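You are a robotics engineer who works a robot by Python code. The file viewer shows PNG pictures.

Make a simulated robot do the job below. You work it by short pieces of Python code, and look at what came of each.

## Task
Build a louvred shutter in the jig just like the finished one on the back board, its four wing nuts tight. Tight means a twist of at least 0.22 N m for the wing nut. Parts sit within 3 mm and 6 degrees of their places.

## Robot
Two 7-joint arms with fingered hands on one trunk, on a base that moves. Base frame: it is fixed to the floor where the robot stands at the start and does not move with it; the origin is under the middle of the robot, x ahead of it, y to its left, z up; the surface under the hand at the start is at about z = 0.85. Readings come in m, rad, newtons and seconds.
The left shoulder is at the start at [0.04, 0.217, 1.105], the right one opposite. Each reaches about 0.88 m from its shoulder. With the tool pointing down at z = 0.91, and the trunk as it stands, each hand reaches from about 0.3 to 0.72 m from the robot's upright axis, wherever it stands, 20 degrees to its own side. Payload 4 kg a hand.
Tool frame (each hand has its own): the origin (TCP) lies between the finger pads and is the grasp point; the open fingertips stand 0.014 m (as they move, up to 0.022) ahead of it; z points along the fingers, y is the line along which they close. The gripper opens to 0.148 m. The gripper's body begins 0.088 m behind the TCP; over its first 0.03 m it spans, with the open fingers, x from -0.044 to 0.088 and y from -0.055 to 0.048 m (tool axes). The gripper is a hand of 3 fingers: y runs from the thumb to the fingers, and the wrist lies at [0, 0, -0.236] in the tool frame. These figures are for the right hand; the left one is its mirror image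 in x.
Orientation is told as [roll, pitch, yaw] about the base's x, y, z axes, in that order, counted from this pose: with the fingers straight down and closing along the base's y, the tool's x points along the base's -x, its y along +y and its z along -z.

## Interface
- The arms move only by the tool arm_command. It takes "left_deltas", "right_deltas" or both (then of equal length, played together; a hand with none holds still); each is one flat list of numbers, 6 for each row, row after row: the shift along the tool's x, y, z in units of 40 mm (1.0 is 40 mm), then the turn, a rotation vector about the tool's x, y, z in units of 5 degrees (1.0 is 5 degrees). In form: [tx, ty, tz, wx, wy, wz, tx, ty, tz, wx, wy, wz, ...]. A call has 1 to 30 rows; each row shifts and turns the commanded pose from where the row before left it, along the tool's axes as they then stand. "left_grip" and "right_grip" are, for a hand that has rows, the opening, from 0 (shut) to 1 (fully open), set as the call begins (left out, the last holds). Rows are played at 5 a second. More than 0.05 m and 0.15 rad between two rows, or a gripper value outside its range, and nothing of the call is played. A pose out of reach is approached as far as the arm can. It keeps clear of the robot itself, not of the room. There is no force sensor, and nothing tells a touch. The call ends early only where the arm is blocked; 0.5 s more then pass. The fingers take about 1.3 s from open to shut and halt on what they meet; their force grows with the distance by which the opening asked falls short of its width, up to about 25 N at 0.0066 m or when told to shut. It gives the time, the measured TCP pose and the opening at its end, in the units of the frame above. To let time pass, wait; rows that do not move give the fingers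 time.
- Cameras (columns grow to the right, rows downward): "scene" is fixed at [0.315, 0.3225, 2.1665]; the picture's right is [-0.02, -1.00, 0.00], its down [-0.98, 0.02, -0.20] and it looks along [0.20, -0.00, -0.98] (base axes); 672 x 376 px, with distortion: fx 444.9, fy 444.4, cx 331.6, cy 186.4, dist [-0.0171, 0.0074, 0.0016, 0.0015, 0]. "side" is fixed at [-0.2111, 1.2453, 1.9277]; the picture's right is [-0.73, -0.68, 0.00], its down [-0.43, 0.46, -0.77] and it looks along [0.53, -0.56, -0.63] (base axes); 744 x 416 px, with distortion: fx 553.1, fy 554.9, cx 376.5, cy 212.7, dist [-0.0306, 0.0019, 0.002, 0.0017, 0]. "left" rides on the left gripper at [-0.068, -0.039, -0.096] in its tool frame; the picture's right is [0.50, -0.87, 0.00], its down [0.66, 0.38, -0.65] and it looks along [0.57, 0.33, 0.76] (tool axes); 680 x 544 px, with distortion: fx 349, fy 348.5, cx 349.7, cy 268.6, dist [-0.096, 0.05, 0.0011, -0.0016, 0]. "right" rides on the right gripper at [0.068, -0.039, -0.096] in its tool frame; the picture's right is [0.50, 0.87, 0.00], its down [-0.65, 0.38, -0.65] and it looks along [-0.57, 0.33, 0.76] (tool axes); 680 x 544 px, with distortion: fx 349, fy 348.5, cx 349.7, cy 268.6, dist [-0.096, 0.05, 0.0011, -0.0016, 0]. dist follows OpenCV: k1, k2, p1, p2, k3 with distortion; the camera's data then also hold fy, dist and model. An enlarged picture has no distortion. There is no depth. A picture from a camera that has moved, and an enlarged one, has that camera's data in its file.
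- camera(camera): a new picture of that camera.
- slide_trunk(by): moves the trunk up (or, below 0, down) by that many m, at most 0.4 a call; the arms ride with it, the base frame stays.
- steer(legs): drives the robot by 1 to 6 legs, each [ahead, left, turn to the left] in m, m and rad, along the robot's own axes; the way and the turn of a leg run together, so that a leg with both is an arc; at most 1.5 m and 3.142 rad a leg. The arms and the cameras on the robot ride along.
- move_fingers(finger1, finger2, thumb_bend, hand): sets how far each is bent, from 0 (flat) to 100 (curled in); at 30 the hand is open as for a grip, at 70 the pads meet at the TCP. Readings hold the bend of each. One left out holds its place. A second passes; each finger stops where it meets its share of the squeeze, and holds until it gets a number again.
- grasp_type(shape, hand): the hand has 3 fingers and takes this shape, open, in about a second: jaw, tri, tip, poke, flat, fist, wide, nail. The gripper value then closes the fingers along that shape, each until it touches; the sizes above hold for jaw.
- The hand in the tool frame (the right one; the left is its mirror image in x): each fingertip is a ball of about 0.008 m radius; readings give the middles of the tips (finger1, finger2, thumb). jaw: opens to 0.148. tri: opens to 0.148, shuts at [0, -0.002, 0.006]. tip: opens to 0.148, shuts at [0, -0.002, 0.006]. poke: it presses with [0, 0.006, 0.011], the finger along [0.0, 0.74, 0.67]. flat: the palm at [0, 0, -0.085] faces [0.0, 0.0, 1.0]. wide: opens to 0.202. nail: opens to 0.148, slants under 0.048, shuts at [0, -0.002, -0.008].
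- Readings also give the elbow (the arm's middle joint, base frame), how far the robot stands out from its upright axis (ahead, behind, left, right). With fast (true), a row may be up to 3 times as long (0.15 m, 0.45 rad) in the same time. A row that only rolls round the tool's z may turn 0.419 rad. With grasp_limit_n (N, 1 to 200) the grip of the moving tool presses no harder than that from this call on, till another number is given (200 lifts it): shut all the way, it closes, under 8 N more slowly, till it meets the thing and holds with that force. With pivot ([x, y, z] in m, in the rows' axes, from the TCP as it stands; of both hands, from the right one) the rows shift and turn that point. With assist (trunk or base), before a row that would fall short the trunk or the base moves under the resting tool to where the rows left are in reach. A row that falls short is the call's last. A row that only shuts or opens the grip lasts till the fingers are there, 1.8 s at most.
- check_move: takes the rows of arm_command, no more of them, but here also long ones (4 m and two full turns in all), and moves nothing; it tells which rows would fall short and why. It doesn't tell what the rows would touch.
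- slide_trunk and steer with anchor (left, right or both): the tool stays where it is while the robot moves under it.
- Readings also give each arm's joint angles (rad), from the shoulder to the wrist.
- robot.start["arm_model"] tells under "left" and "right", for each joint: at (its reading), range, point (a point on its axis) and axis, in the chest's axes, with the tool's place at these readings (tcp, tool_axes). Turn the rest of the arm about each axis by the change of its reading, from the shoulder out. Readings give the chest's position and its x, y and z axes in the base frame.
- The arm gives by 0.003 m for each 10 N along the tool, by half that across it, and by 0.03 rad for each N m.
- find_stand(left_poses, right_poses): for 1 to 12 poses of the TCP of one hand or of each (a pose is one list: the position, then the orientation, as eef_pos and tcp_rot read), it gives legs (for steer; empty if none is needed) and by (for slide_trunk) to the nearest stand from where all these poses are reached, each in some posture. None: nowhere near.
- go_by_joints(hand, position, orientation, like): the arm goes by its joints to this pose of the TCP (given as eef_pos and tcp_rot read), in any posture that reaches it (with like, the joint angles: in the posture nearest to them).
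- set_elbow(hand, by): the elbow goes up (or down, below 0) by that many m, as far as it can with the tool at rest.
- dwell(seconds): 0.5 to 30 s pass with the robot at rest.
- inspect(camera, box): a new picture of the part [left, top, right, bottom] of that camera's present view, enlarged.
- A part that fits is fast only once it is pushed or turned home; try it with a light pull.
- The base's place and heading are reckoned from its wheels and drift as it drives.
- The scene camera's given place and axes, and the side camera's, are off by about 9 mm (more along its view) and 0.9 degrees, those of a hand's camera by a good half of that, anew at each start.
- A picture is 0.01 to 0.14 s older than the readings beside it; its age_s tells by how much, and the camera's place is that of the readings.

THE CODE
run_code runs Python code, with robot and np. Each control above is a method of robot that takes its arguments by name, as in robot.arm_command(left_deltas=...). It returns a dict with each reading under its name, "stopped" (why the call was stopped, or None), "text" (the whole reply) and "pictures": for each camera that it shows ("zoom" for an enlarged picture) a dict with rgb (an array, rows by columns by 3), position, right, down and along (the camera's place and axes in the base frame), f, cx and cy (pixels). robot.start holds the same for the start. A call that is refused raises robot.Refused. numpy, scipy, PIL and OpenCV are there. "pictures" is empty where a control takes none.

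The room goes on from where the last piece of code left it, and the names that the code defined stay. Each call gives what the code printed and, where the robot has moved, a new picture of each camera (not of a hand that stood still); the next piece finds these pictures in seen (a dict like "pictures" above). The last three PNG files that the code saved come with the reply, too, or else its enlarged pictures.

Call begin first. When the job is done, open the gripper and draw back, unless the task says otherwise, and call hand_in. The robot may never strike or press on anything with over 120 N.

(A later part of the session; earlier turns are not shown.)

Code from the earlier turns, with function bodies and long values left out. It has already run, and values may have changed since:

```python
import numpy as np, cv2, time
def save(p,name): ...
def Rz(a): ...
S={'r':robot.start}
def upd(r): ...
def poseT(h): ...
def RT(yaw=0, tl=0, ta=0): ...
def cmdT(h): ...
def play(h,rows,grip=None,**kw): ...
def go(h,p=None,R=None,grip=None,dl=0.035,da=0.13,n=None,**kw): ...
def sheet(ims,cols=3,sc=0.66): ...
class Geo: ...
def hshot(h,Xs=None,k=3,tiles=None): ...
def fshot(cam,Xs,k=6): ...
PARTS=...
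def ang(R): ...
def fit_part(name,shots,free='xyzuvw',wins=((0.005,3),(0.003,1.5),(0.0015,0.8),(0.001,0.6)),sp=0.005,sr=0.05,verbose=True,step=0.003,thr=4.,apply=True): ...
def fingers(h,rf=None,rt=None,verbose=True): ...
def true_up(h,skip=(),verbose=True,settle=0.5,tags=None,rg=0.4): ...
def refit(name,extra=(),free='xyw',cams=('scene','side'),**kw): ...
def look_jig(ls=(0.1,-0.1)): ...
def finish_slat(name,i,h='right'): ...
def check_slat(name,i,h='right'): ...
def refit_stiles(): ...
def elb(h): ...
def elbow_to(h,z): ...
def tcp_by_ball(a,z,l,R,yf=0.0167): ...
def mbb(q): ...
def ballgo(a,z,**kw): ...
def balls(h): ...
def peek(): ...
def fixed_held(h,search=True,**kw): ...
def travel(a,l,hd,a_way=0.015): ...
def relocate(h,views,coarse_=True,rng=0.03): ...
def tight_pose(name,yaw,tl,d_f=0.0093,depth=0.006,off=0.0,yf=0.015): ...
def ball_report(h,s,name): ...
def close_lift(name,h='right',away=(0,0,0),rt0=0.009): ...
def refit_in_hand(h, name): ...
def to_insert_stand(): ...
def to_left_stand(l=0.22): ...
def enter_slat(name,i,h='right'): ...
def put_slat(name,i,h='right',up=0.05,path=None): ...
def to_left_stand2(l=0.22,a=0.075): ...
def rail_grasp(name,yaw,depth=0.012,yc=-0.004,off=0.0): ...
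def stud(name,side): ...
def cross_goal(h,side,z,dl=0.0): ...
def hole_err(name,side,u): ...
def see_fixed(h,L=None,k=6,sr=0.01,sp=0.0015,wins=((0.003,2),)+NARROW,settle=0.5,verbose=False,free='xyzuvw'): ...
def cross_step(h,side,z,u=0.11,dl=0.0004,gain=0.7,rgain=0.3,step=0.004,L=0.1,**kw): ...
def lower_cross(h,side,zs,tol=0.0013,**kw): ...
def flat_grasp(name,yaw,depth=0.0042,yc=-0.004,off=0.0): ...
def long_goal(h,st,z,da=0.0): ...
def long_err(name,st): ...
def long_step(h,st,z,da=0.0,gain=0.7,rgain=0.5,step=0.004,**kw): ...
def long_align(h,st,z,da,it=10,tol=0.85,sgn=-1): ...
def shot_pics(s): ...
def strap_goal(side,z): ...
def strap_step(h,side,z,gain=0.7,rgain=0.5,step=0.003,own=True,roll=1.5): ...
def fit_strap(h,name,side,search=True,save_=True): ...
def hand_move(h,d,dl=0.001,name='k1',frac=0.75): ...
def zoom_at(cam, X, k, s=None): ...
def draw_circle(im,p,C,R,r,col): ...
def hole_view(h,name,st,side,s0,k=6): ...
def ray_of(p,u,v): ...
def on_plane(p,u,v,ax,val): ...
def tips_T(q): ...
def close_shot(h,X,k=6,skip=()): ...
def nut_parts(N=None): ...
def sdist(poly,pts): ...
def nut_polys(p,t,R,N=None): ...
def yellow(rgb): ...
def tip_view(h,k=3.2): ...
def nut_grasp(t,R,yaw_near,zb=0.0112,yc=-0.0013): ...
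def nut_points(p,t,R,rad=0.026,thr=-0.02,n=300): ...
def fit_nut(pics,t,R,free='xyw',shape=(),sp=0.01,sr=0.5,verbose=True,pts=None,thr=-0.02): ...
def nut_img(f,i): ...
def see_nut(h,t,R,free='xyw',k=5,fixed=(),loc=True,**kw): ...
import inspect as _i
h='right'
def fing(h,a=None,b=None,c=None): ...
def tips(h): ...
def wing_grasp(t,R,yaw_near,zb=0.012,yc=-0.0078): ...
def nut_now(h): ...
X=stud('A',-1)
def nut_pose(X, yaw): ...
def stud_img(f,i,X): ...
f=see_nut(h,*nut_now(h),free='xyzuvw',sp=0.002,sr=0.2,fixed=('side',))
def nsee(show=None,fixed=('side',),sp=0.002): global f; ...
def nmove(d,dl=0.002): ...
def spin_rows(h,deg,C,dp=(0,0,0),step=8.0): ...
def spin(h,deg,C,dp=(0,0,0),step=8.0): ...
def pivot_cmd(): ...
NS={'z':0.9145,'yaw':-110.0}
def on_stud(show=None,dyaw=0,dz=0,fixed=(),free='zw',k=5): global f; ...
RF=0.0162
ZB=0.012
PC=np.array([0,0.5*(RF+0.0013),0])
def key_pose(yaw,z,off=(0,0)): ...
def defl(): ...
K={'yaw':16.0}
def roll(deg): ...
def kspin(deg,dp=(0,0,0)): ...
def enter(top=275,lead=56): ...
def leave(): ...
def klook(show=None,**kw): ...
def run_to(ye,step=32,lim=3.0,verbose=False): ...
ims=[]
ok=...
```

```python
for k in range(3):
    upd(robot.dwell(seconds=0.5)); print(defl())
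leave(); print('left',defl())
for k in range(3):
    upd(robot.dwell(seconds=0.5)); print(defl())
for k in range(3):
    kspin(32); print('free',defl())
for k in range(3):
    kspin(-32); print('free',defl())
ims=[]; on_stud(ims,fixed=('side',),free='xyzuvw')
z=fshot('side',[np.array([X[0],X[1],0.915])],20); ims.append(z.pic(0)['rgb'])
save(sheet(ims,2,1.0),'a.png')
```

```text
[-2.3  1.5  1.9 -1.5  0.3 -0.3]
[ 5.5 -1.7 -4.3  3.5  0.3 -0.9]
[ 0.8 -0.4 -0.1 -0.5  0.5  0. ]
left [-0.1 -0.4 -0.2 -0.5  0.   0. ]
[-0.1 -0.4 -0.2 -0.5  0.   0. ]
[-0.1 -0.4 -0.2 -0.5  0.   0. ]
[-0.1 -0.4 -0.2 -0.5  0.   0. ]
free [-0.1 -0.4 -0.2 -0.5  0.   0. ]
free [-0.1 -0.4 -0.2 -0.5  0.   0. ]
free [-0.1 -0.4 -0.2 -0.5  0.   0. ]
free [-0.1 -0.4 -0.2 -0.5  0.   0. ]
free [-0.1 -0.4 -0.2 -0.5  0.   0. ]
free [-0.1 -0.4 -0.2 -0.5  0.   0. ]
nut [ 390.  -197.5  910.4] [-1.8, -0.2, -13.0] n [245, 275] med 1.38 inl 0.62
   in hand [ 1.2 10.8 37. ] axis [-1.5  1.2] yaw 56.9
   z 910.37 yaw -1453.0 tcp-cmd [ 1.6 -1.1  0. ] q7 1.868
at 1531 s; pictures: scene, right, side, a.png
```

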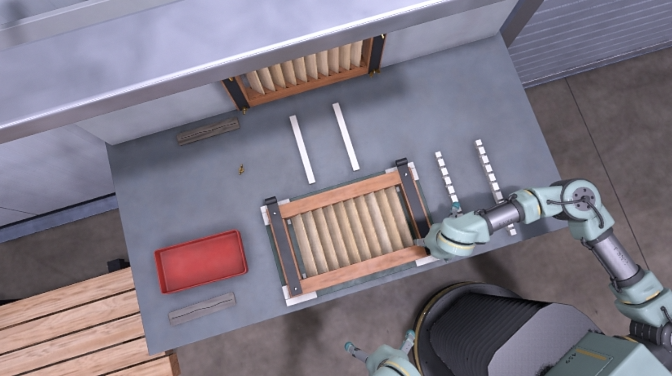

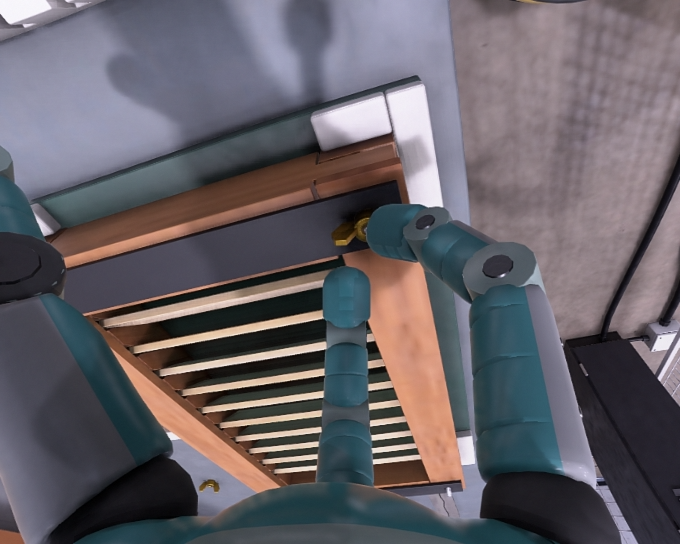

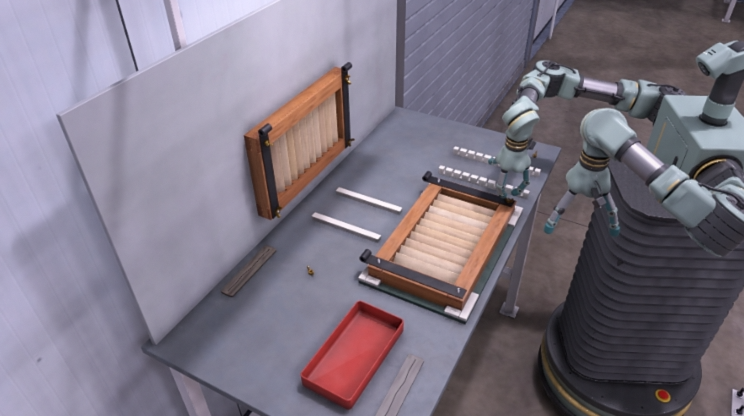

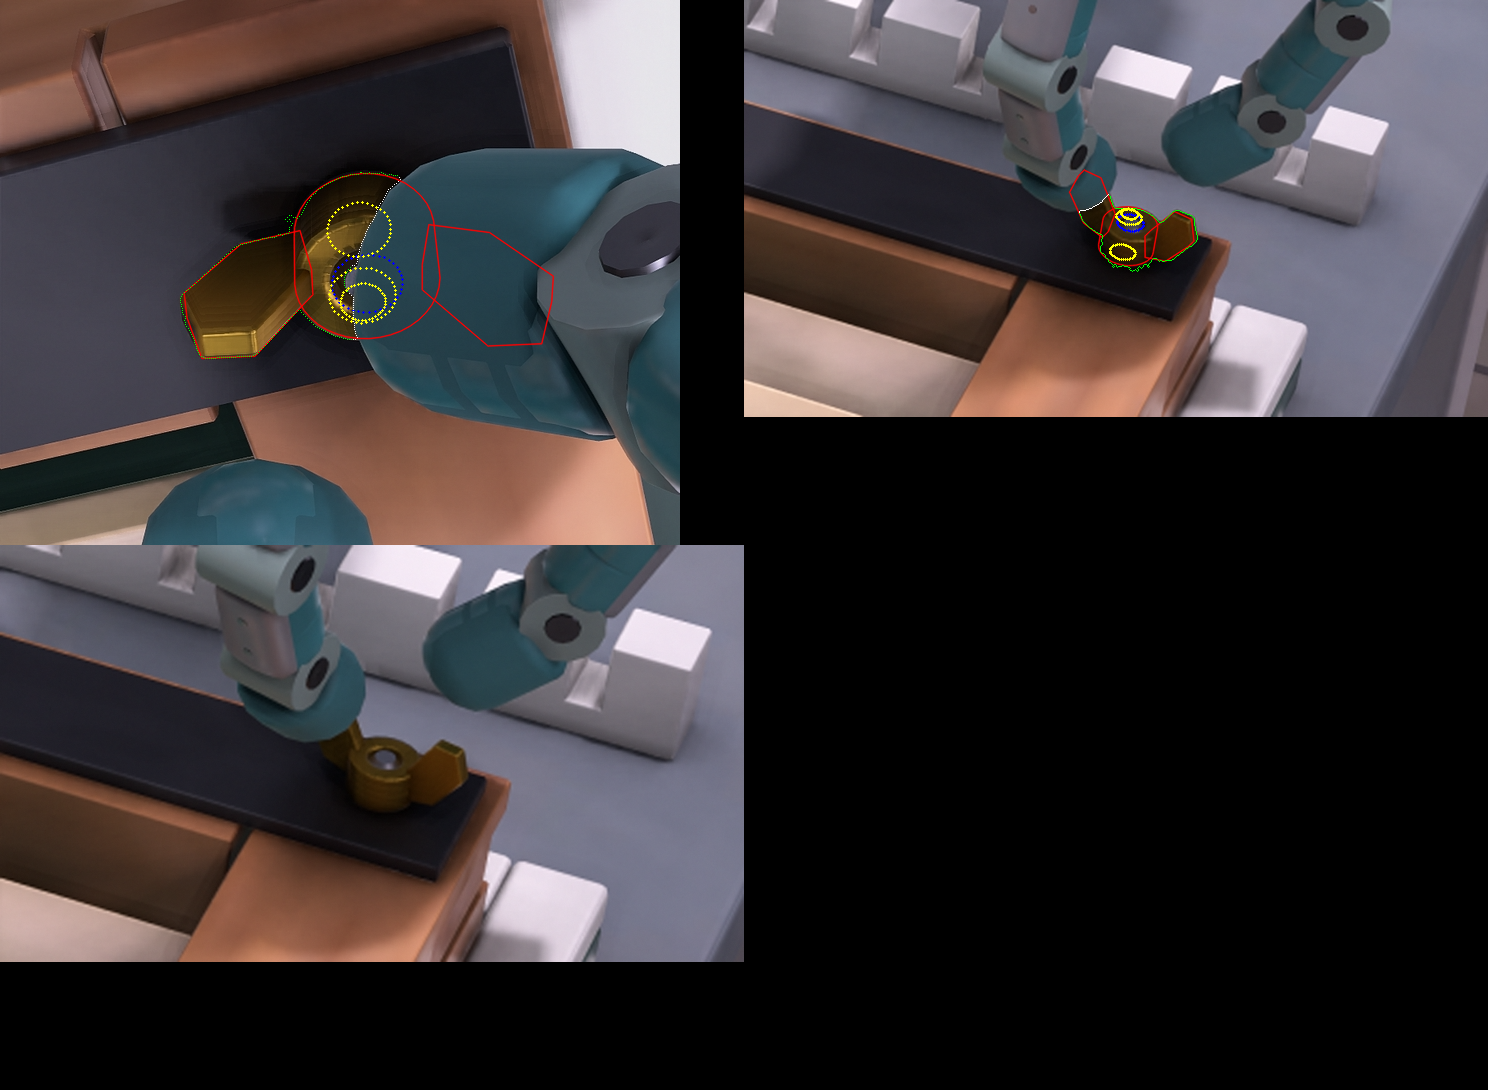

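```python
play(h,[[0]*6],grasp_limit_n=5); tips(h)
enter(); ims=[]; klook(ims); tips(h)
for k in range(8):
    kspin(-24); d1=defl(); upd(robot.dwell(seconds=0.5)); print(d1); ims=ims[-3:]; klook(ims); d=defl()
    if K['yaw']-K['off']-NS['yaw']<27 or d[0]+d[1]>4: break
save(sheet(ims,2,0.9),'a.png')
```

```text
tips [[14.9, 8.7, 5.8], [-14.9, 8.1, 5.8], [0.8, -118.4, -19.2]] [65.0, 65.0, 14.0]
nut [ 390.5 -197.1  911. ] [0.0, 0.0, -13.7] n [193] med 3.10 inl 0.42
   in hand [-0.   8.8 17. ] axis [ 0.  -0.1] yaw 56.6
   z 910.95 yaw -1453.7 tcp-cmd [-0.   0.1 -0.2] q7 -1.126
   hand yaw 223.0 lead 56.7 centre [-0.   0.  11.2] defl [-0.1 -0.4 -0.2 -0.5  0.   0. ]
tips [[14.9, 8.7, 5.8], [-14.9, 8.1, 5.8], [-0.2, -119.2, -21.4]] [65.0, 65.0, 10.0]
[ 1.1 -0.4  0.4 -0.3  0.   0.4]
nut [ 390.5 -197.1  912.6] [0.0, 0.0, -13.8] n [170] med 1.23 inl 0.70
   in hand [ 0.4  7.5 15.6] axis [ 0.  -0.1] yaw 32.9
   z 912.56 yaw -1453.8 tcp-cmd [ 0.  -1.4  0.1] q7 -0.728
   hand yaw 199.0 lead 32.8 centre [ 0.  -1.4  9.8] defl [ 0.6 -1.5 -0.6  0.1  0.1  0.5]
[ 0.6  0.4 -0.6 -0.2  0.1 -0.1]
nut [ 390.5 -197.1  911.5] [0.0, 0.0, -38.6] n [158] med 2.12 inl 0.48
   in hand [-1.   8.5 16.9] axis [ 0.  -0.2] yaw 33.5
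   z 911.48 yaw -1478.6 tcp-cmd [ 1.  -0.3  0.4] q7 -0.323
   hand yaw 175.0 lead 33.6 centre [ 0.9 -0.3 11.1] defl [ 0.6  0.4 -0.6 -0.2  0.1 -0.1]
[-0.7  0.4 -0.  -0.2  0.5 -0.1]
nut [ 390.5 -197.1  911.6] [0.0, 0.0, -61.7] n [163] med 1.49 inl 0.63
   in hand [-1.2  8.7 16.4] axis [0.  0.1] yaw 32.9
   z 911.64 yaw -1501.7 tcp-cmd [ 1.  -0.6  0. ] q7 0.07
   hand yaw 151.0 lead 32.7 centre [ 1.  -0.6 10.6] defl [-0.7  0.4 -0.  -0.2  0.5 -0.1]
[ 0.2  1.7 -0.   0.9  0.1 -0.1]
nut [ 390.5 -197.1  911.7] [0.0, 0.0, -85.2] n [163] med 2.20 inl 0.44
   in hand [-1.   9.1 16.6] axis [ 0.1 -0.1] yaw 32.1
   z 911.67 yaw -1525.2 tcp-cmd [ 0.8 -0.6  0.3] q7 0.482
   hand yaw 127.0 lead 32.1 centre [ 0.8 -0.6 10.8] defl [ 0.2  1.7 -0.   0.9  0.1 -0.1]
[ 0.2  1.7 -0.   0.9  0.1 -0.1]
nut [ 390.5 -197.1  911.9] [0.0, 0.0, -108.0] n [166] med 5.19 inl 0.31
   in hand [-1.8  8.6 16.4] axis [-0.2 -0.4] yaw 30.6
   z 911.89 yaw -1548.0 tcp-cmd [ 0.1 -1.9  0.5] q7 0.899
   hand yaw 103.0 lead 31.0 centre [ 0.1 -1.8 10.6] defl [ 0.2  1.7 -0.   0.9  0.1 -0.1]
[ 0.2  1.7 -0.   0.9  0.1 -0.1]
nut [ 390.5 -197.1  911.2] [0.0, 0.0, -132.2] n [161] med 3.28 inl 0.39
   in hand [-1.6  9.1 16.8] axis [ 0.  -0.1] yaw 31.1
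   z 911.25 yaw -1572.2 tcp-cmd [ 0.1 -1.6  0.3] q7 1.306
   hand yaw 79.0 lead 31.1 centre [ 0.1 -1.6 11. ] defl [ 0.2  1.7 -0.   0.9  0.1 -0.1]
[ 0.2  1.7 -0.   0.9  0.1 -0.1]
nut [ 390.5 -197.1  910.5] [0.0, 0.0, -156.5] n [159] med 2.70 inl 0.39
   in hand [-1.6  9.1 17.8] axis [-0.2 -0.1] yaw 31.4
   z 910.50 yaw -1596.5 tcp-cmd [-0.7 -1.6  0.6] q7 1.717
   hand yaw 55.0 lead 31.5 centre [-0.7 -1.6 12. ] defl [ 0.2  1.7 -0.   0.9  0.1 -0.1]
[-0.1  0.1  0.2 -0.3 -1.2  0.6]
nut [ 390.5 -197.1  909.9] [0.0, 0.0, 176.3] n [168] med 1.39 inl 0.63
   in hand [-1.4  9.6 18. ] axis [-0.   0.5] yaw 35.0
   z 909.87 yaw -1623.7 tcp-cmd [-0.6 -1.6  0.1] q7 2.126
   hand yaw 31.0 lead 34.7 centre [-0.6 -1.6 12.1] defl [-0.8  0.2 -0.2  0.7  0.7  0.6]
at 1549 s; pictures: scene, right, side, a.png
```

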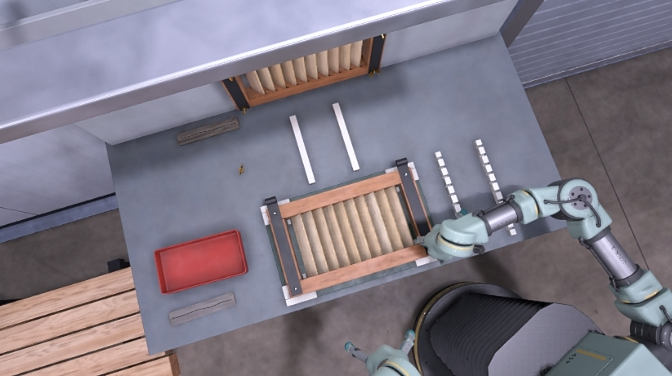

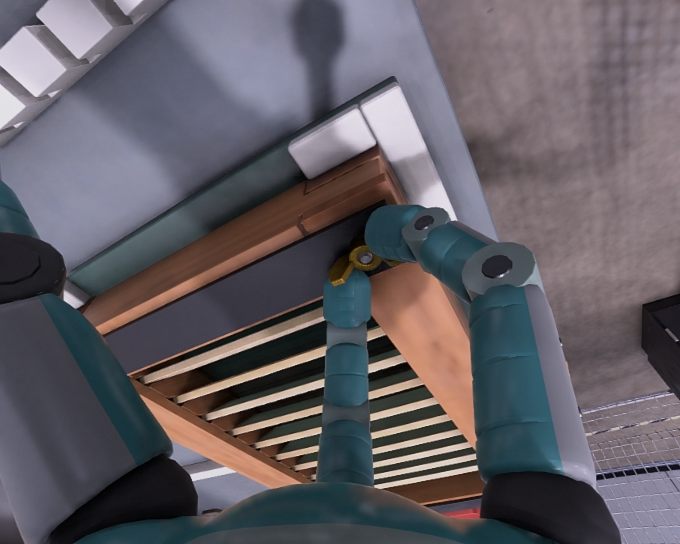

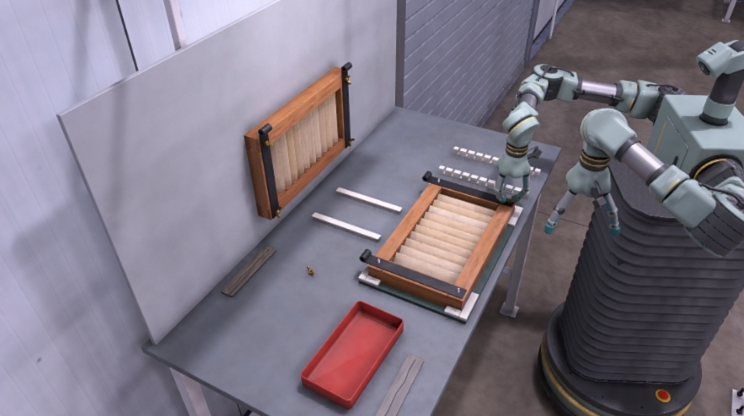

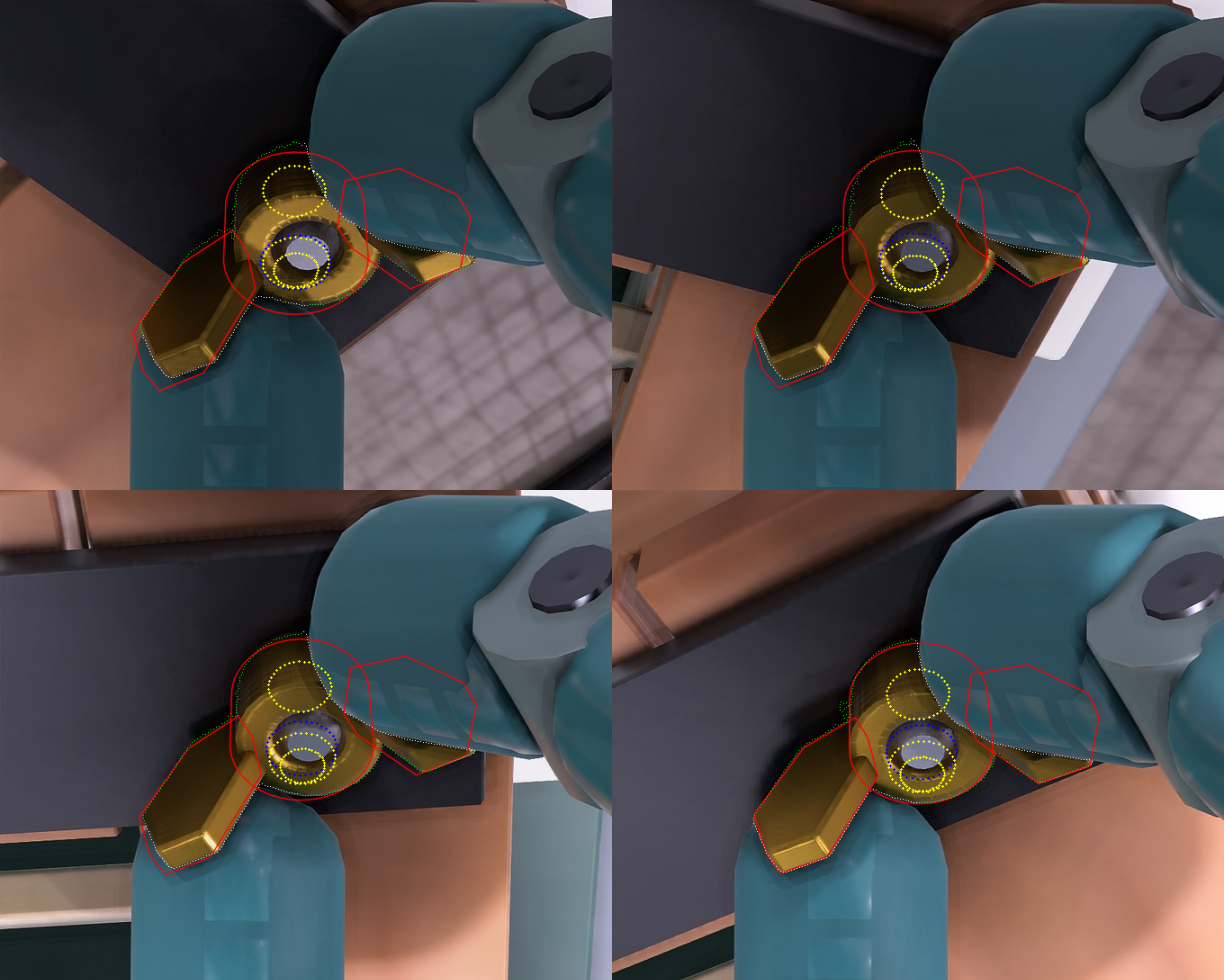

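```python
leave()
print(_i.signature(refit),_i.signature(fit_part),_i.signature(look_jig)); print(list(PARTS.keys()))
pics=[]; shots=[]
t0=np.array([X[0],X[1],0.9105]); Rn0=Rz(np.radians(NS['yaw']))
go(h,*key_pose(K['yaw'],0.9105+0.06),dl=0.015)
for y in (45,135,225):
    roll(y-K['yaw']); go(h,RT(y)@[0,0.006,0]+[X[0],X[1],0.9105+0.066],RT(y),dl=0.015)
    s=true_up(h); z=hshot(h,[t0+[0,0,0.008]],6); z.pos=s.pos; z.Rc=s.Rc; pics.append(z.pic(0)); shots.append(s)
pics.append(fshot('side',[t0+[0,0,0.008]],12).pic(0))
ff=fit_nut(pics,t0,Rn0,'xyzuvw',sp=0.003,sr=0.3)
save(sheet([stud_img(ff,i,X) for i in range(4)],2,1.0),'a.png')
```

```text
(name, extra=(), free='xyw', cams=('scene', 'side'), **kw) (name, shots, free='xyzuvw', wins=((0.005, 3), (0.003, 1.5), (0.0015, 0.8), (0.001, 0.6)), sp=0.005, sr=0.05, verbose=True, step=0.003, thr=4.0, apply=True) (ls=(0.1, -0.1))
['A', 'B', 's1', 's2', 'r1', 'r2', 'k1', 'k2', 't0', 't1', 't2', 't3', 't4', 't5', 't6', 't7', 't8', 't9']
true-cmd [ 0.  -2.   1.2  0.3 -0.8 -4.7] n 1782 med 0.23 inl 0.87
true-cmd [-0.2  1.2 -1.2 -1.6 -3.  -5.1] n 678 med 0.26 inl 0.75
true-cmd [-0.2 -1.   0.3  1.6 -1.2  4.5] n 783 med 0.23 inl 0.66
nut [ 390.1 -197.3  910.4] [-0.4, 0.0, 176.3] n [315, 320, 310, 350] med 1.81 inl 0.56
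at 1560 s; pictures: scene, right, side, a.png
```

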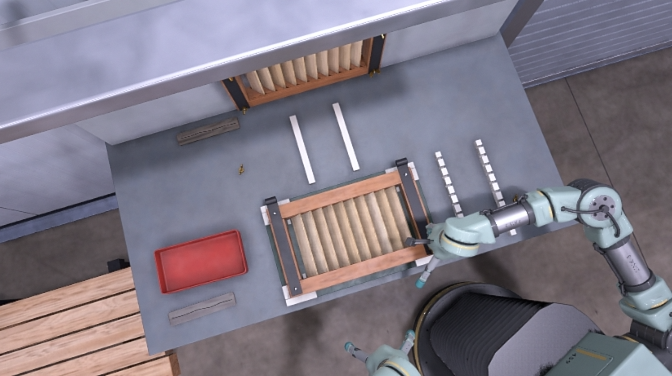

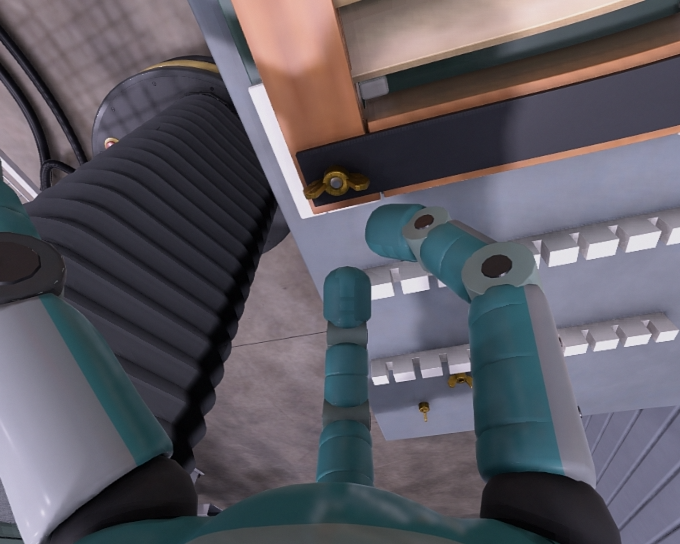

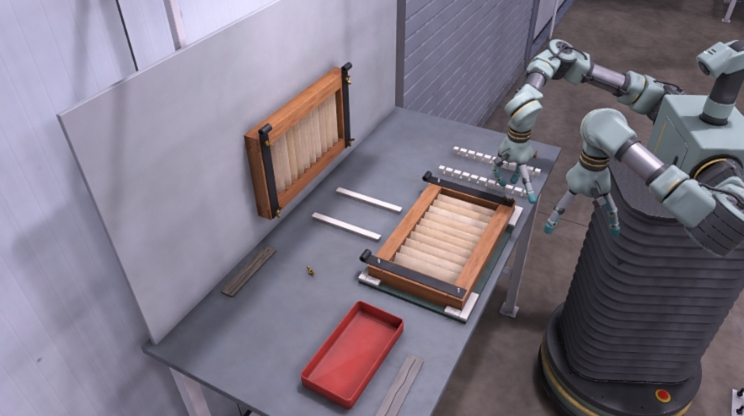

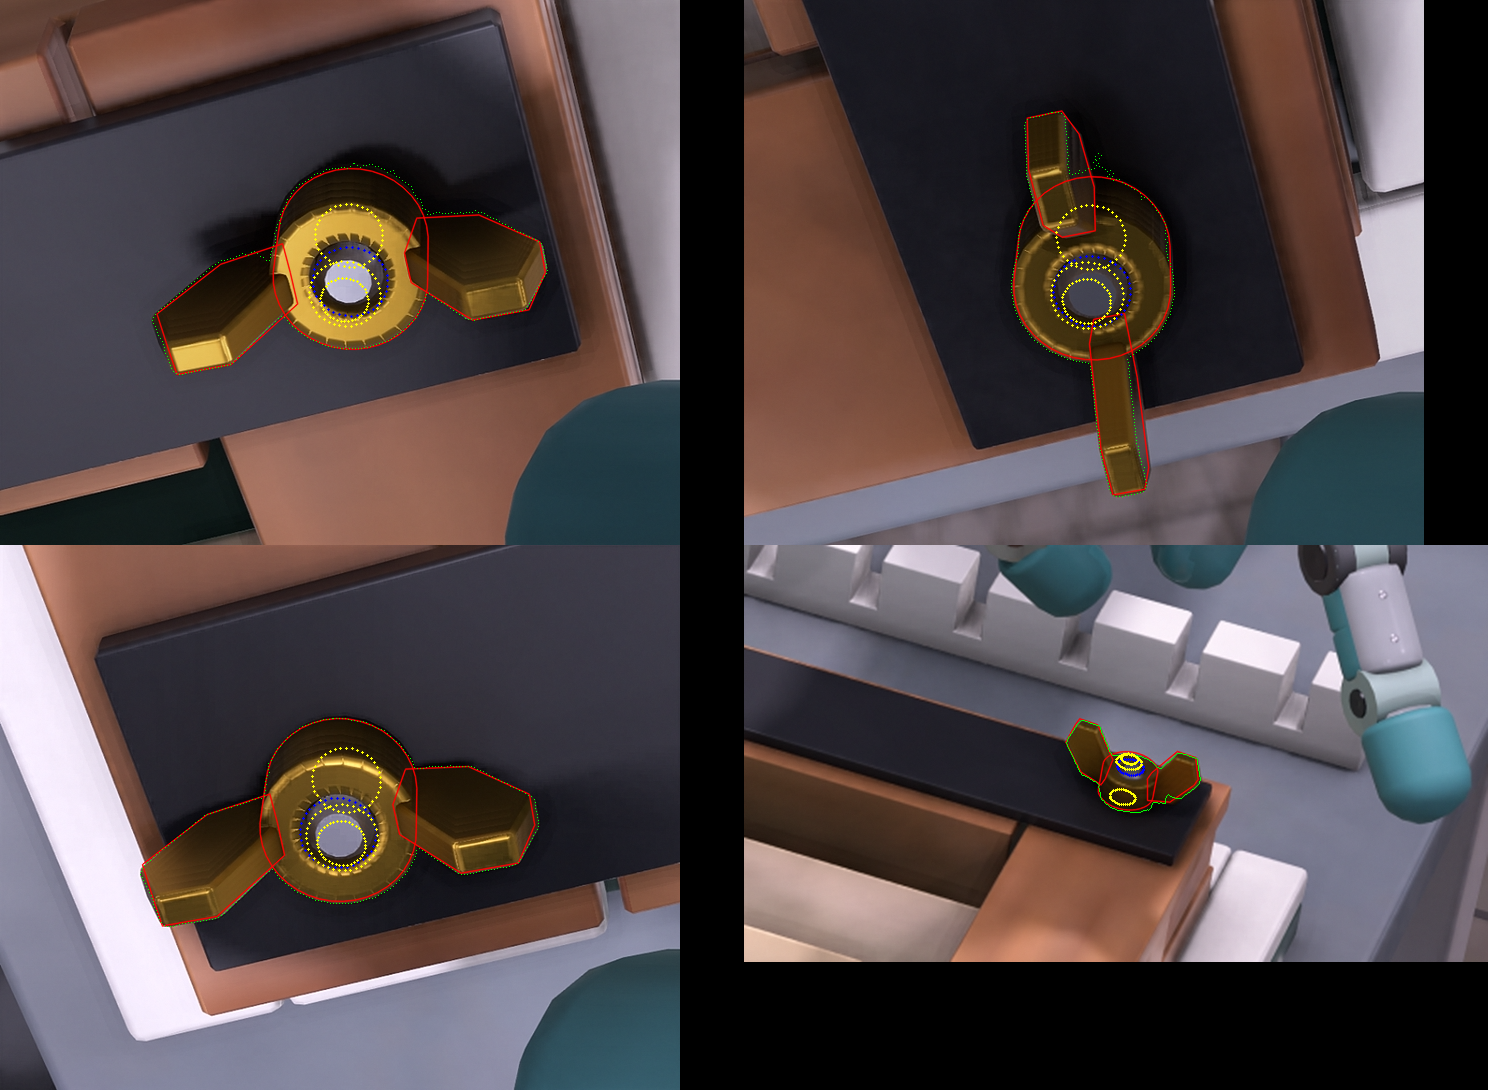

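```python
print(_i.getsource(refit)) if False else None
for n in ('A','s1','k2','r2'):
    t_,R_=PARTS[n]['t'].copy(),PARTS[n]['R'].copy()
    r_=fit_part(n,shots+[fshot('side',[np.array([0.45,-0.15,0.9])],4)],free='xyw',sp=0.001,sr=0.005,wins=((0.002,1.0),(0.001,0.6)),apply=False)
    print(n,np.round(t_*1000,1),np.round(ang(R_),2))
X=np.array([0.3901,-0.1973,0.862]); NS['z']=0.9104; ZT=0.9195
```

```text
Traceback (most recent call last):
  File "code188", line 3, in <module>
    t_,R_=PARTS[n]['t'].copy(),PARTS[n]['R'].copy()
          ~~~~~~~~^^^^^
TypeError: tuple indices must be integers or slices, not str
at 1560 s; pictures: none, as the robot has not moved
```

```python
print([type(x) for x in PARTS['A']])
sh2=shots+[fshot('side',[np.array([0.45,-0.15,0.9])],4)]
for n in ('A','s1','k2','r2'):
    print(n,[np.round(x*1000,1) if getattr(x,'shape',None)==(3,) else (np.round(ang(x),2) if getattr(x,'shape',None)==(3,3) else '') for x in PARTS[n]])
    r_=fit_part(n,sh2,free='xyw',sp=0.001,sr=0.005,wins=((0.002,1.0),(0.001,0.6)),apply=False)
X=np.array([0.3901,-0.1973,0.862]); NS['z']=0.9104; ZT=0.9195
```

```text
[<class 'str'>, <class 'numpy.ndarray'>, <class 'numpy.ndarray'>]
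A ['', array([3.905e+02, 8.000e-01, 8.620e+02]), array([  0.  ,   0.  , -89.98])]
A at [0.3907 0.0014 0.862 ] [  0.     0.   -90.19] moved [ 0.2  0.6  0.   0.   0.  -3.6] sd [0.1 0.1 0.8] n [32, 35, 7, 11] med 0.37
s1 ['', array([3.893e+02, 7.000e-01, 9.052e+02]), array([0.000e+00, 3.000e-02, 9.001e+01])]
s1 at [3.894e-01 6.000e-04 9.052e-01] [0.000e+00 3.000e-02 8.998e+01] moved [ 0.1 -0.1  0.   0.   0.  -0.5] sd [0.  0.1 0.3] n [111, 195, 46, 94] med 0.18
k2 ['', array([ 500.9, -196.3,  909.4]), array([-0.33, -0.03,  0.02])]
k2 at [ 0.5005 -0.1964  0.9094] [-0.33 -0.03  0.04] moved [-0.4 -0.1  0.   0.   0.   0.3] sd [0.1 0.  0.3] n [225, 49, 191, 298] med 0.15
r2 ['', array([ 500.8, -198.2,  862.5]), array([ 7.0000e-02, -1.0000e-01,  1.7989e+02])]
r2 at [ 0.501  -0.197   0.8625] [ 7.0000e-02 -1.0000e-01 -1.7993e+02] moved [0.3 1.1 0.  0.  0.  3.2] sd [0.1 0.  0.5] n [189, 23, 147, 124] med 0.26
at 1560 s; pictures: 5796_zoom.png
```

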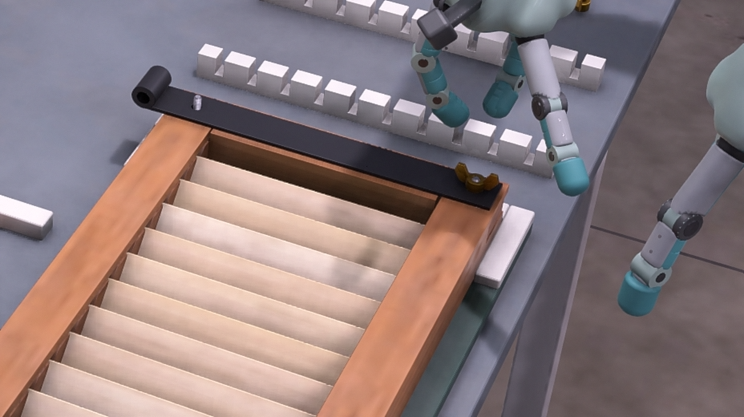

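```python
NS['yaw']=-1623.7; Z0=(0.9104,NS['yaw'])
def klook(show=None,cap=36):
    pred=min(NS['yaw'],K['yaw']-K['off']-cap); NS['z']=max(0.9095,Z0[0]+(pred-Z0[1])/360*0.001)
    import io,contextlib
    with contextlib.redirect_stdout(io.StringIO()): on_stud(show,pred-NS['yaw'],0,free='xyw')
    pt,Rt=f['tcp']; c=pt+Rt@PC-f['t']-[0,0,0.0058]; K['c']=c
    hy=np.degrees(np.arctan2(-Rt[1,0],-Rt[0,0])); hy+=360*np.round((K['yaw']-hy)/360); K['lead']=hy-K['off']-NS['yaw']
    print('hand %.1f (%+.1f) nut %.1f lead %.1f'%(K['yaw'],hy-K['yaw'],NS['yaw'],K['lead']),'nutxy',np.round((f['t']-X)[:2]*1000,1),'centre',np.round(c*1000,1),'defl',defl(),'med %.1f'%f['med'])
def careful(ye=30,step=24,minlead=26):
    global ims
    while K['yaw']>ye+0.5:
        c=K['c'].copy(); c[2]-=ZB
        kspin(-min(step,K['yaw']-ye),dp=-0.5*c); ims=ims[-3:]; klook(ims,cap=33); d=defl()
        if K['lead']<minlead or d[0]+d[1]>4: return False
    return True
ims=[]; enter(); klook(ims); ok=careful()
if ok:
    leave(); enter(); klook(ims); ok=careful()
save(sheet(ims,2,0.9),'a.png')
```

```text
hand 232.3 (+0.2) nut -1623.8 lead 56.4 nutxy [-0.1  0.1] centre [ 0.5  0.1 11.2] defl [-0.6  0.9  0.6 -0.   0.6  0.7] med 1.2
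hand 208.3 (-0.3) nut -1624.2 lead 32.2 nutxy [-0.3 -0.9] centre [ 0.8  0.8 13. ] defl [ 1.1  0.9  0.9 -0.  -0.5  0.7] med 1.9
hand 184.3 (-0.1) nut -1650.4 lead 34.7 nutxy [-0.2  0. ] centre [ 0.6  0.2 11.8] defl [-0.1 -0.2 -0.  -0.3  0.  -0.1] med 1.5
hand 160.3 (-0.2) nut -1675.3 lead 35.3 nutxy [-0.2  0. ] centre [ 0.  -0.4 11.9] defl [ 1.1 -0.2 -1.3 -0.3  0.4 -0.1] med 1.1
hand 136.3 (-0.0) nut -1700.2 lead 36.5 nutxy [-0.2  0. ] centre [ 0.3 -0.3 12.2] defl [-0.8 -1.5 -0.3 -0.7  0.2  0. ] med 1.2
hand 112.3 (-0.1) nut -1725.8 lead 38.0 nutxy [-0.3 -0. ] centre [ 1.1 -0.2 12.9] defl [-2.2 -0.5  0.6 -0.   0.3  0. ] med 1.0
hand 88.3 (-0.1) nut -1745.9 lead 34.1 nutxy [-0.1  0.1] centre [-0.3 -0.9 13.2] defl [ 0.4 -0.5 -1.1 -0.   0.4  0. ] med 1.3
hand 64.3 (-0.2) nut -1770.8 lead 34.9 nutxy [-0.2 -0.1] centre [ 0.1 -0.2 12.1] defl [ 0.3 -0.5  0.8 -0.  -0.1  0. ] med 1.5
hand 40.3 (+0.1) nut -1792.8 lead 33.3 nutxy [-0.  -0.2] centre [ 0.  -0.2 11.2] defl [ 0.3 -0.7  0.8 -0.6 -0.1  0.5] med 1.2
hand 30.0 (-0.0) nut -1802.2 lead 32.2 nutxy [-0.1  0.1] centre [-0.6 -0.7 11.9] defl [ 0.3 -1.4  0.8  0.1 -0.1  1.1] med 1.6
hand 233.8 (-0.1) nut -1802.0 lead 55.7 nutxy [-0.2  0. ] centre [-0.9 -1.1 12.9] defl [ 0.1  0.8 -0.5  1.   0.3  0.3] med 1.7
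hand 209.8 (+0.1) nut -1801.9 lead 31.8 nutxy [-0.4  0. ] centre [-0.3 -0.2 11.7] defl [ 0.9  0.8 -0.5  1.   0.4  0.3] med 1.2
hand 185.8 (+0.0) nut -1820.5 lead 26.3 nutxy [-0.3 -0.1] centre [ 0.8  0.1 12.2] defl [ 2.5 -0.8 -1.3  0.9  0.6  0.8] med 1.2
hand 161.8 (+0.0) nut -1839.2 lead 21.0 nutxy [-0.5  0.1] centre [ 1.1 -0.1 12.8] defl [ 2.5  0.5 -1.3  0.8  0.6  1.1] med 2.3
at 1583 s; pictures: scene, right, side, a.png
```

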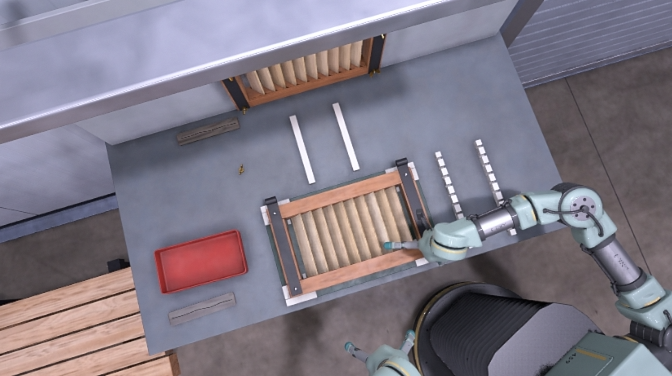

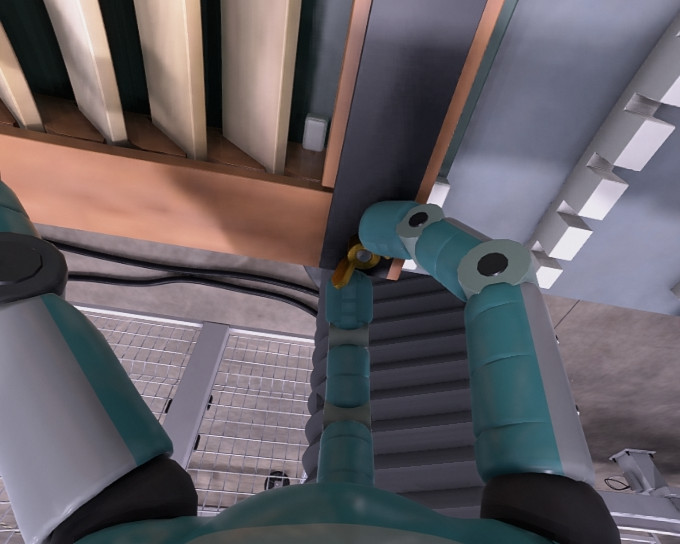

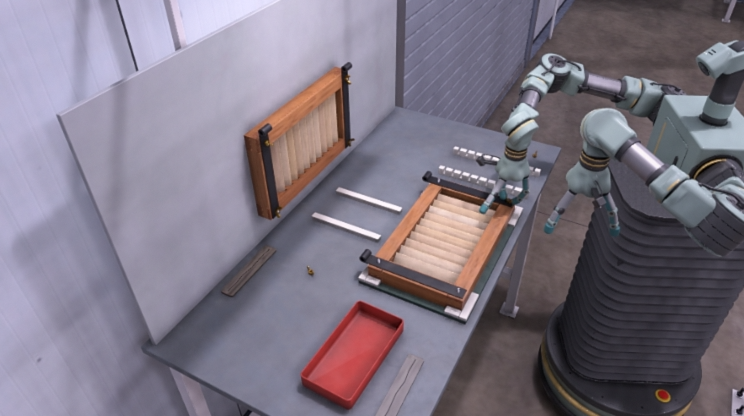

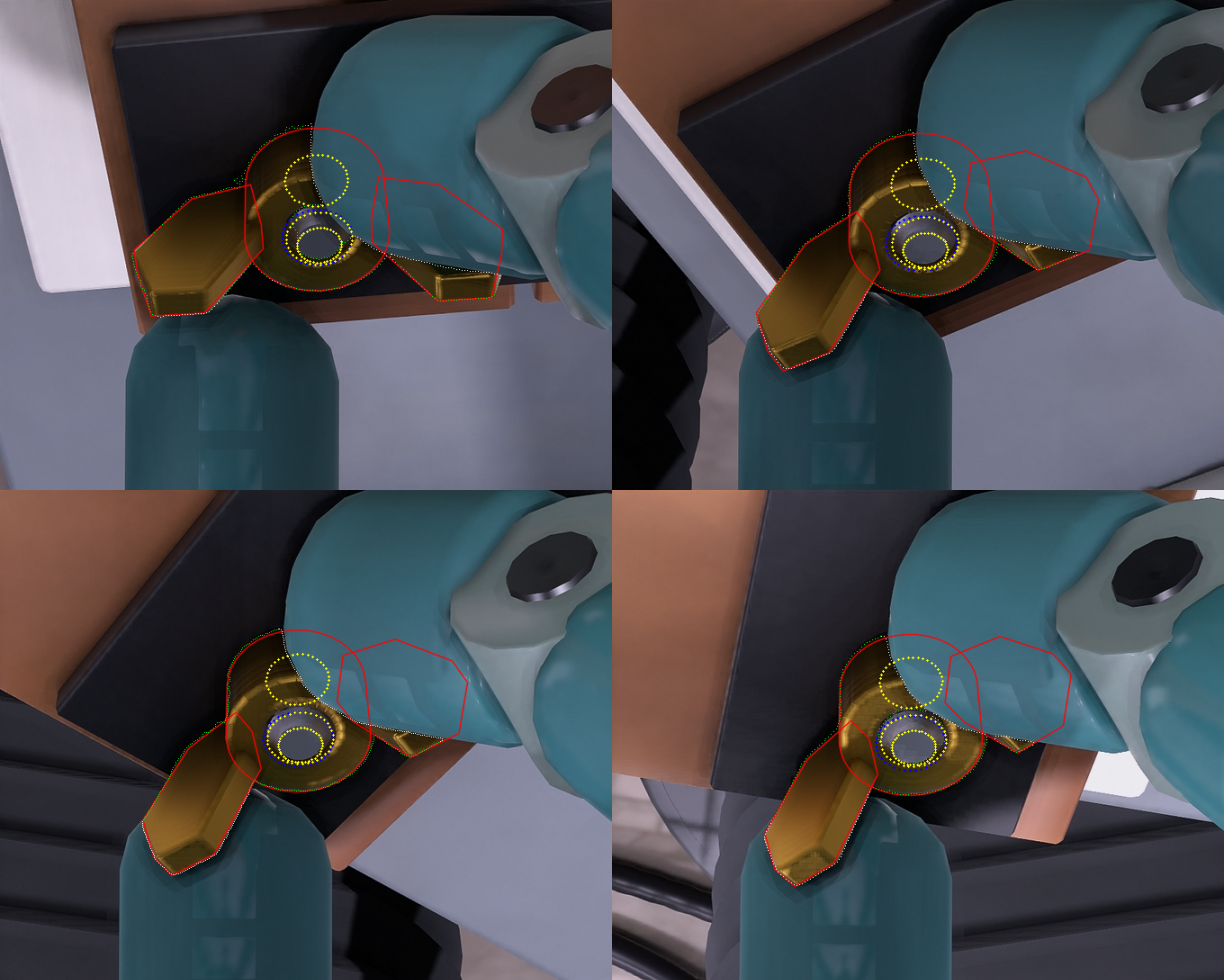

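```python
def klook(show=None,cap=36):
    pred=min(NS['yaw'],K['yaw']-K['off']-cap); NS['z']=max(0.9096,Z0[0]+(pred-Z0[1])/360*0.001)
    import io,contextlib
    with contextlib.redirect_stdout(io.StringIO()): on_stud(show,pred-NS['yaw'],0,free='xyw')
    pt,Rt=f['tcp']; c=pt+Rt@PC-f['t']-[0,0,0.0058]; K['c']=c
    hy=np.degrees(np.arctan2(-Rt[1,0],-Rt[0,0])); hy+=360*np.round((K['yaw']-hy)/360); K['lead']=hy-K['off']-NS['yaw']; K['hy']=hy
    Rr=poseT(h)[1]; ry=np.degrees(np.arctan2(-Rr[1,0],-Rr[0,0])); ry+=360*np.round((K['yaw']-ry)/360)
    print('hand %.1f (cam %+.2f, read %+.2f) nut %.1f lead %.1f'%(K['yaw'],hy-K['yaw'],ry-K['yaw'],NS['yaw'],K['lead']),'nutxy',np.round((f['t']-X)[:2]*1000,1),'centre',np.round(c*1000,1),'defl',defl(),'med %.1f'%f['med'])
ims=[]; upd(robot.dwell(seconds=1)); klook(ims,cap=15)
for k in range(3):
    c=K['c'].copy(); c[2]-=ZB
    kspin(-8,dp=-0.3*c); upd(robot.dwell(seconds=0.5)); klook(ims,cap=K['lead']-3)
    if K['lead']<10: break
save(sheet(ims,2,0.9),'a.png')
```

```text
hand 161.8 (cam -0.01, read +0.08) nut -1839.4 lead 21.2 nutxy [-0.5  0.1] centre [ 1.1  0.1 12.7] defl [ 2.5  1.  -1.3  3.3  0.6  1.5] med 1.2
hand 153.8 (cam +0.27, read +0.34) nut -1844.5 lead 18.6 nutxy [-0.5  0.1] centre [ 0.8 -0.4 12.2] defl [ 3.2  1.4 -1.8  1.9 -0.9  1.3] med 1.4
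hand 145.8 (cam +0.12, read +0.15) nut -1851.6 lead 17.5 nutxy [-0.6  0.1] centre [ 0.4 -0.5 12.3] defl [ 3.2  1.4 -1.8  1.9 -0.9  1.3] med 1.1
hand 137.8 (cam +0.08, read +0.13) nut -1858.4 lead 16.3 nutxy [-0.6  0.2] centre [ 0.5 -0.9 12.1] defl [ 4.1  0.5 -2.6  2.6 -1.6  1.2] med 1.0
at 1588 s; pictures: scene, right, side, a.png
```

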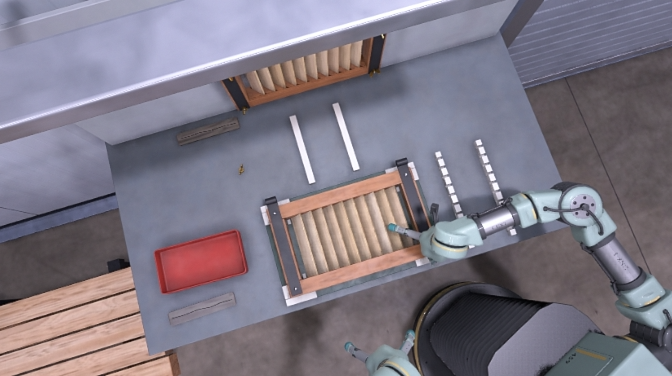

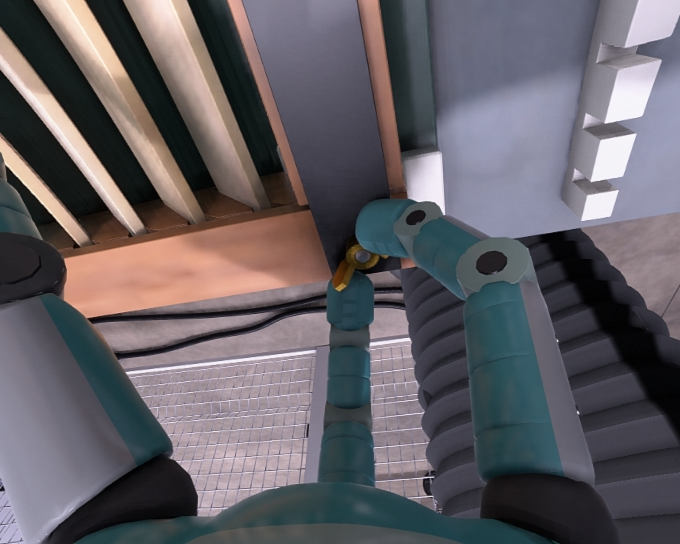

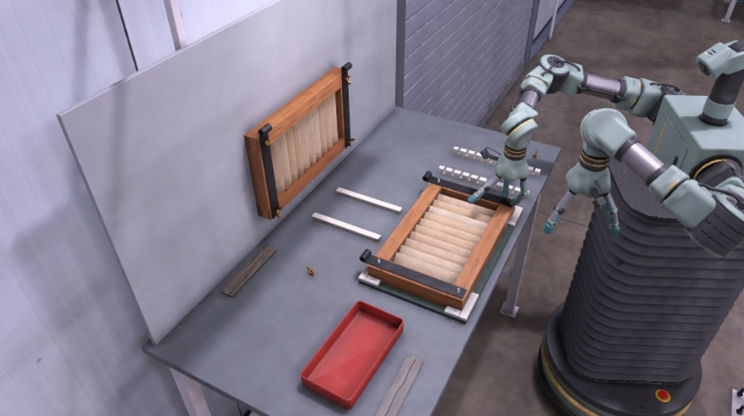

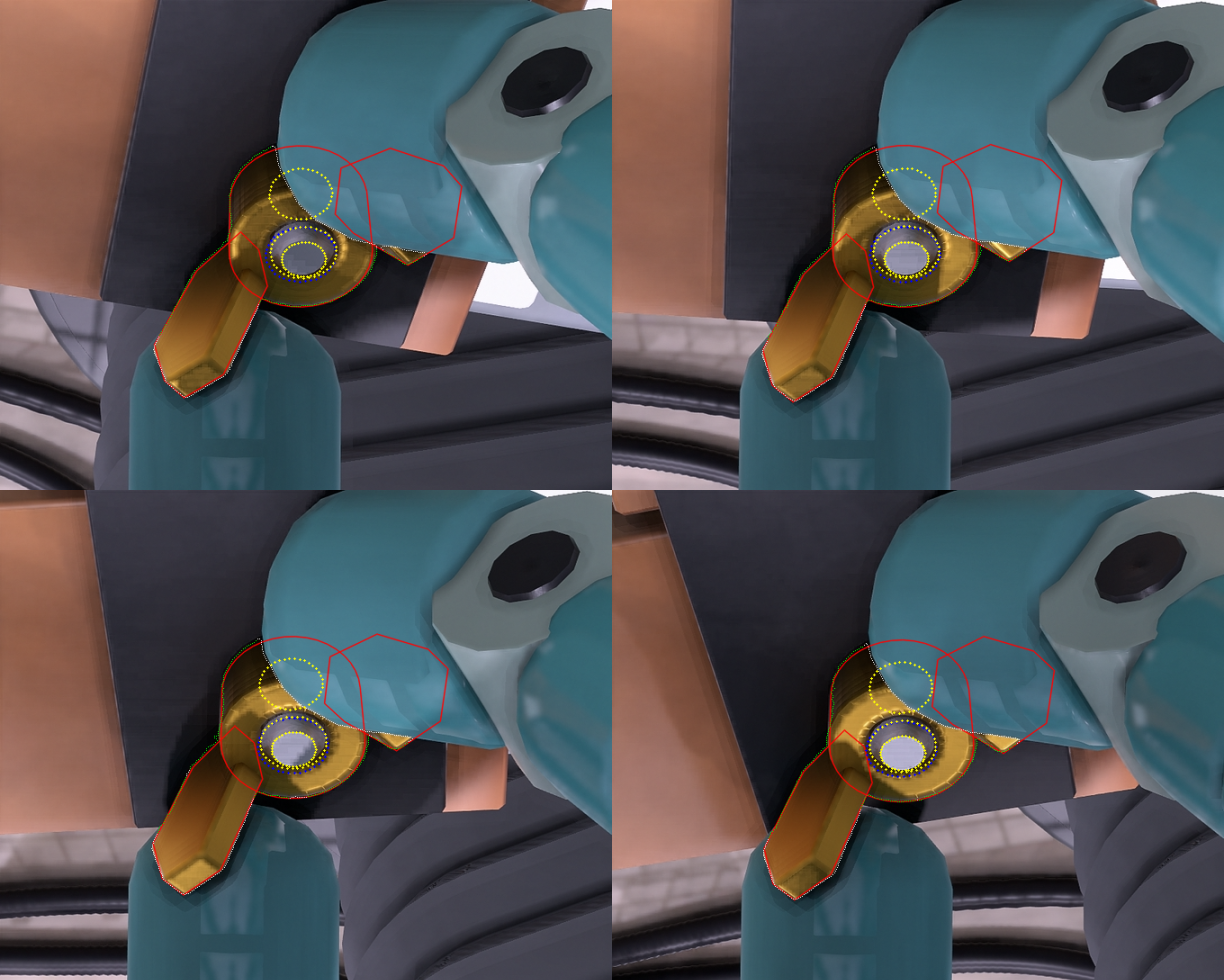

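```python
ims=[]
play(h,[[0]*6],grasp_limit_n=15); upd(robot.dwell(seconds=0.5)); klook(ims,cap=K['lead'])
for k in range(7):
    c=K['c'].copy(); c[2]-=ZB
    kspin(-5,dp=-0.2*c); upd(robot.dwell(seconds=0.5)); ims=ims[:1]+ims[1:][-2:]; klook(ims,cap=K['lead']-2)
    if K['lead']<7 or K['lead']>30: break
save(sheet(ims,2,0.9),'a.png')
```

```text
hand 137.8 (cam +0.08, read +0.13) nut -1858.4 lead 16.3 nutxy [-0.6  0.2] centre [ 0.6 -0.9 12.2] defl [ 4.1  0.5 -2.6  2.6 -1.6  1.2] med 1.0
hand 132.8 (cam +0.26, read +0.26) nut -1862.4 lead 15.5 nutxy [-0.6  0.2] centre [ 0.5 -0.2 12.2] defl [ 4.1  3.2 -2.6  2.4 -1.6  1.2] med 1.2
hand 127.8 (cam +0.30, read +0.27) nut -1866.7 lead 14.8 nutxy [-0.6  0.2] centre [ 0.4 -0.4 12.2] defl [ 4.1  2.1 -2.6  2.8 -1.6  1.2] med 1.2
hand 122.8 (cam +0.22, read +0.29) nut -1870.4 lead 13.4 nutxy [-0.6  0.3] centre [ 0.6  0.2 12.2] defl [ 4.9  2.9 -1.   2.7 -2.   1.7] med 1.2
hand 117.8 (cam +0.45, read +0.53) nut -1874.4 lead 12.7 nutxy [-0.7  0.3] centre [ 0.5  0.1 11.9] defl [ 4.9  2.9 -1.   2.7 -2.   1.7] med 1.1
hand 112.8 (cam +0.14, read +0.20) nut -1878.7 lead 11.7 nutxy [-0.7  0.3] centre [ 0.3 -0.2 12.2] defl [ 4.9  2.9 -1.   2.7 -2.   1.7] med 1.2
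hand 107.8 (cam +0.17, read +0.50) nut -1881.8 lead 9.8 nutxy [-0.7 -0.3] centre [-0.4 -0.3 11.7] defl [ 5.3  2.5 -2.   2.2 -0.6  1.4] med 1.2
hand 102.8 (cam -0.01, read +0.06) nut -1886.3 lead 9.1 nutxy [-0.7  0.2] centre [-0.1 -0.5 12.3] defl [ 6.5  2.3 -2.8  2.7 -0.5  1. ] med 2.1
at 1597 s; pictures: scene, right, side, a.png
```

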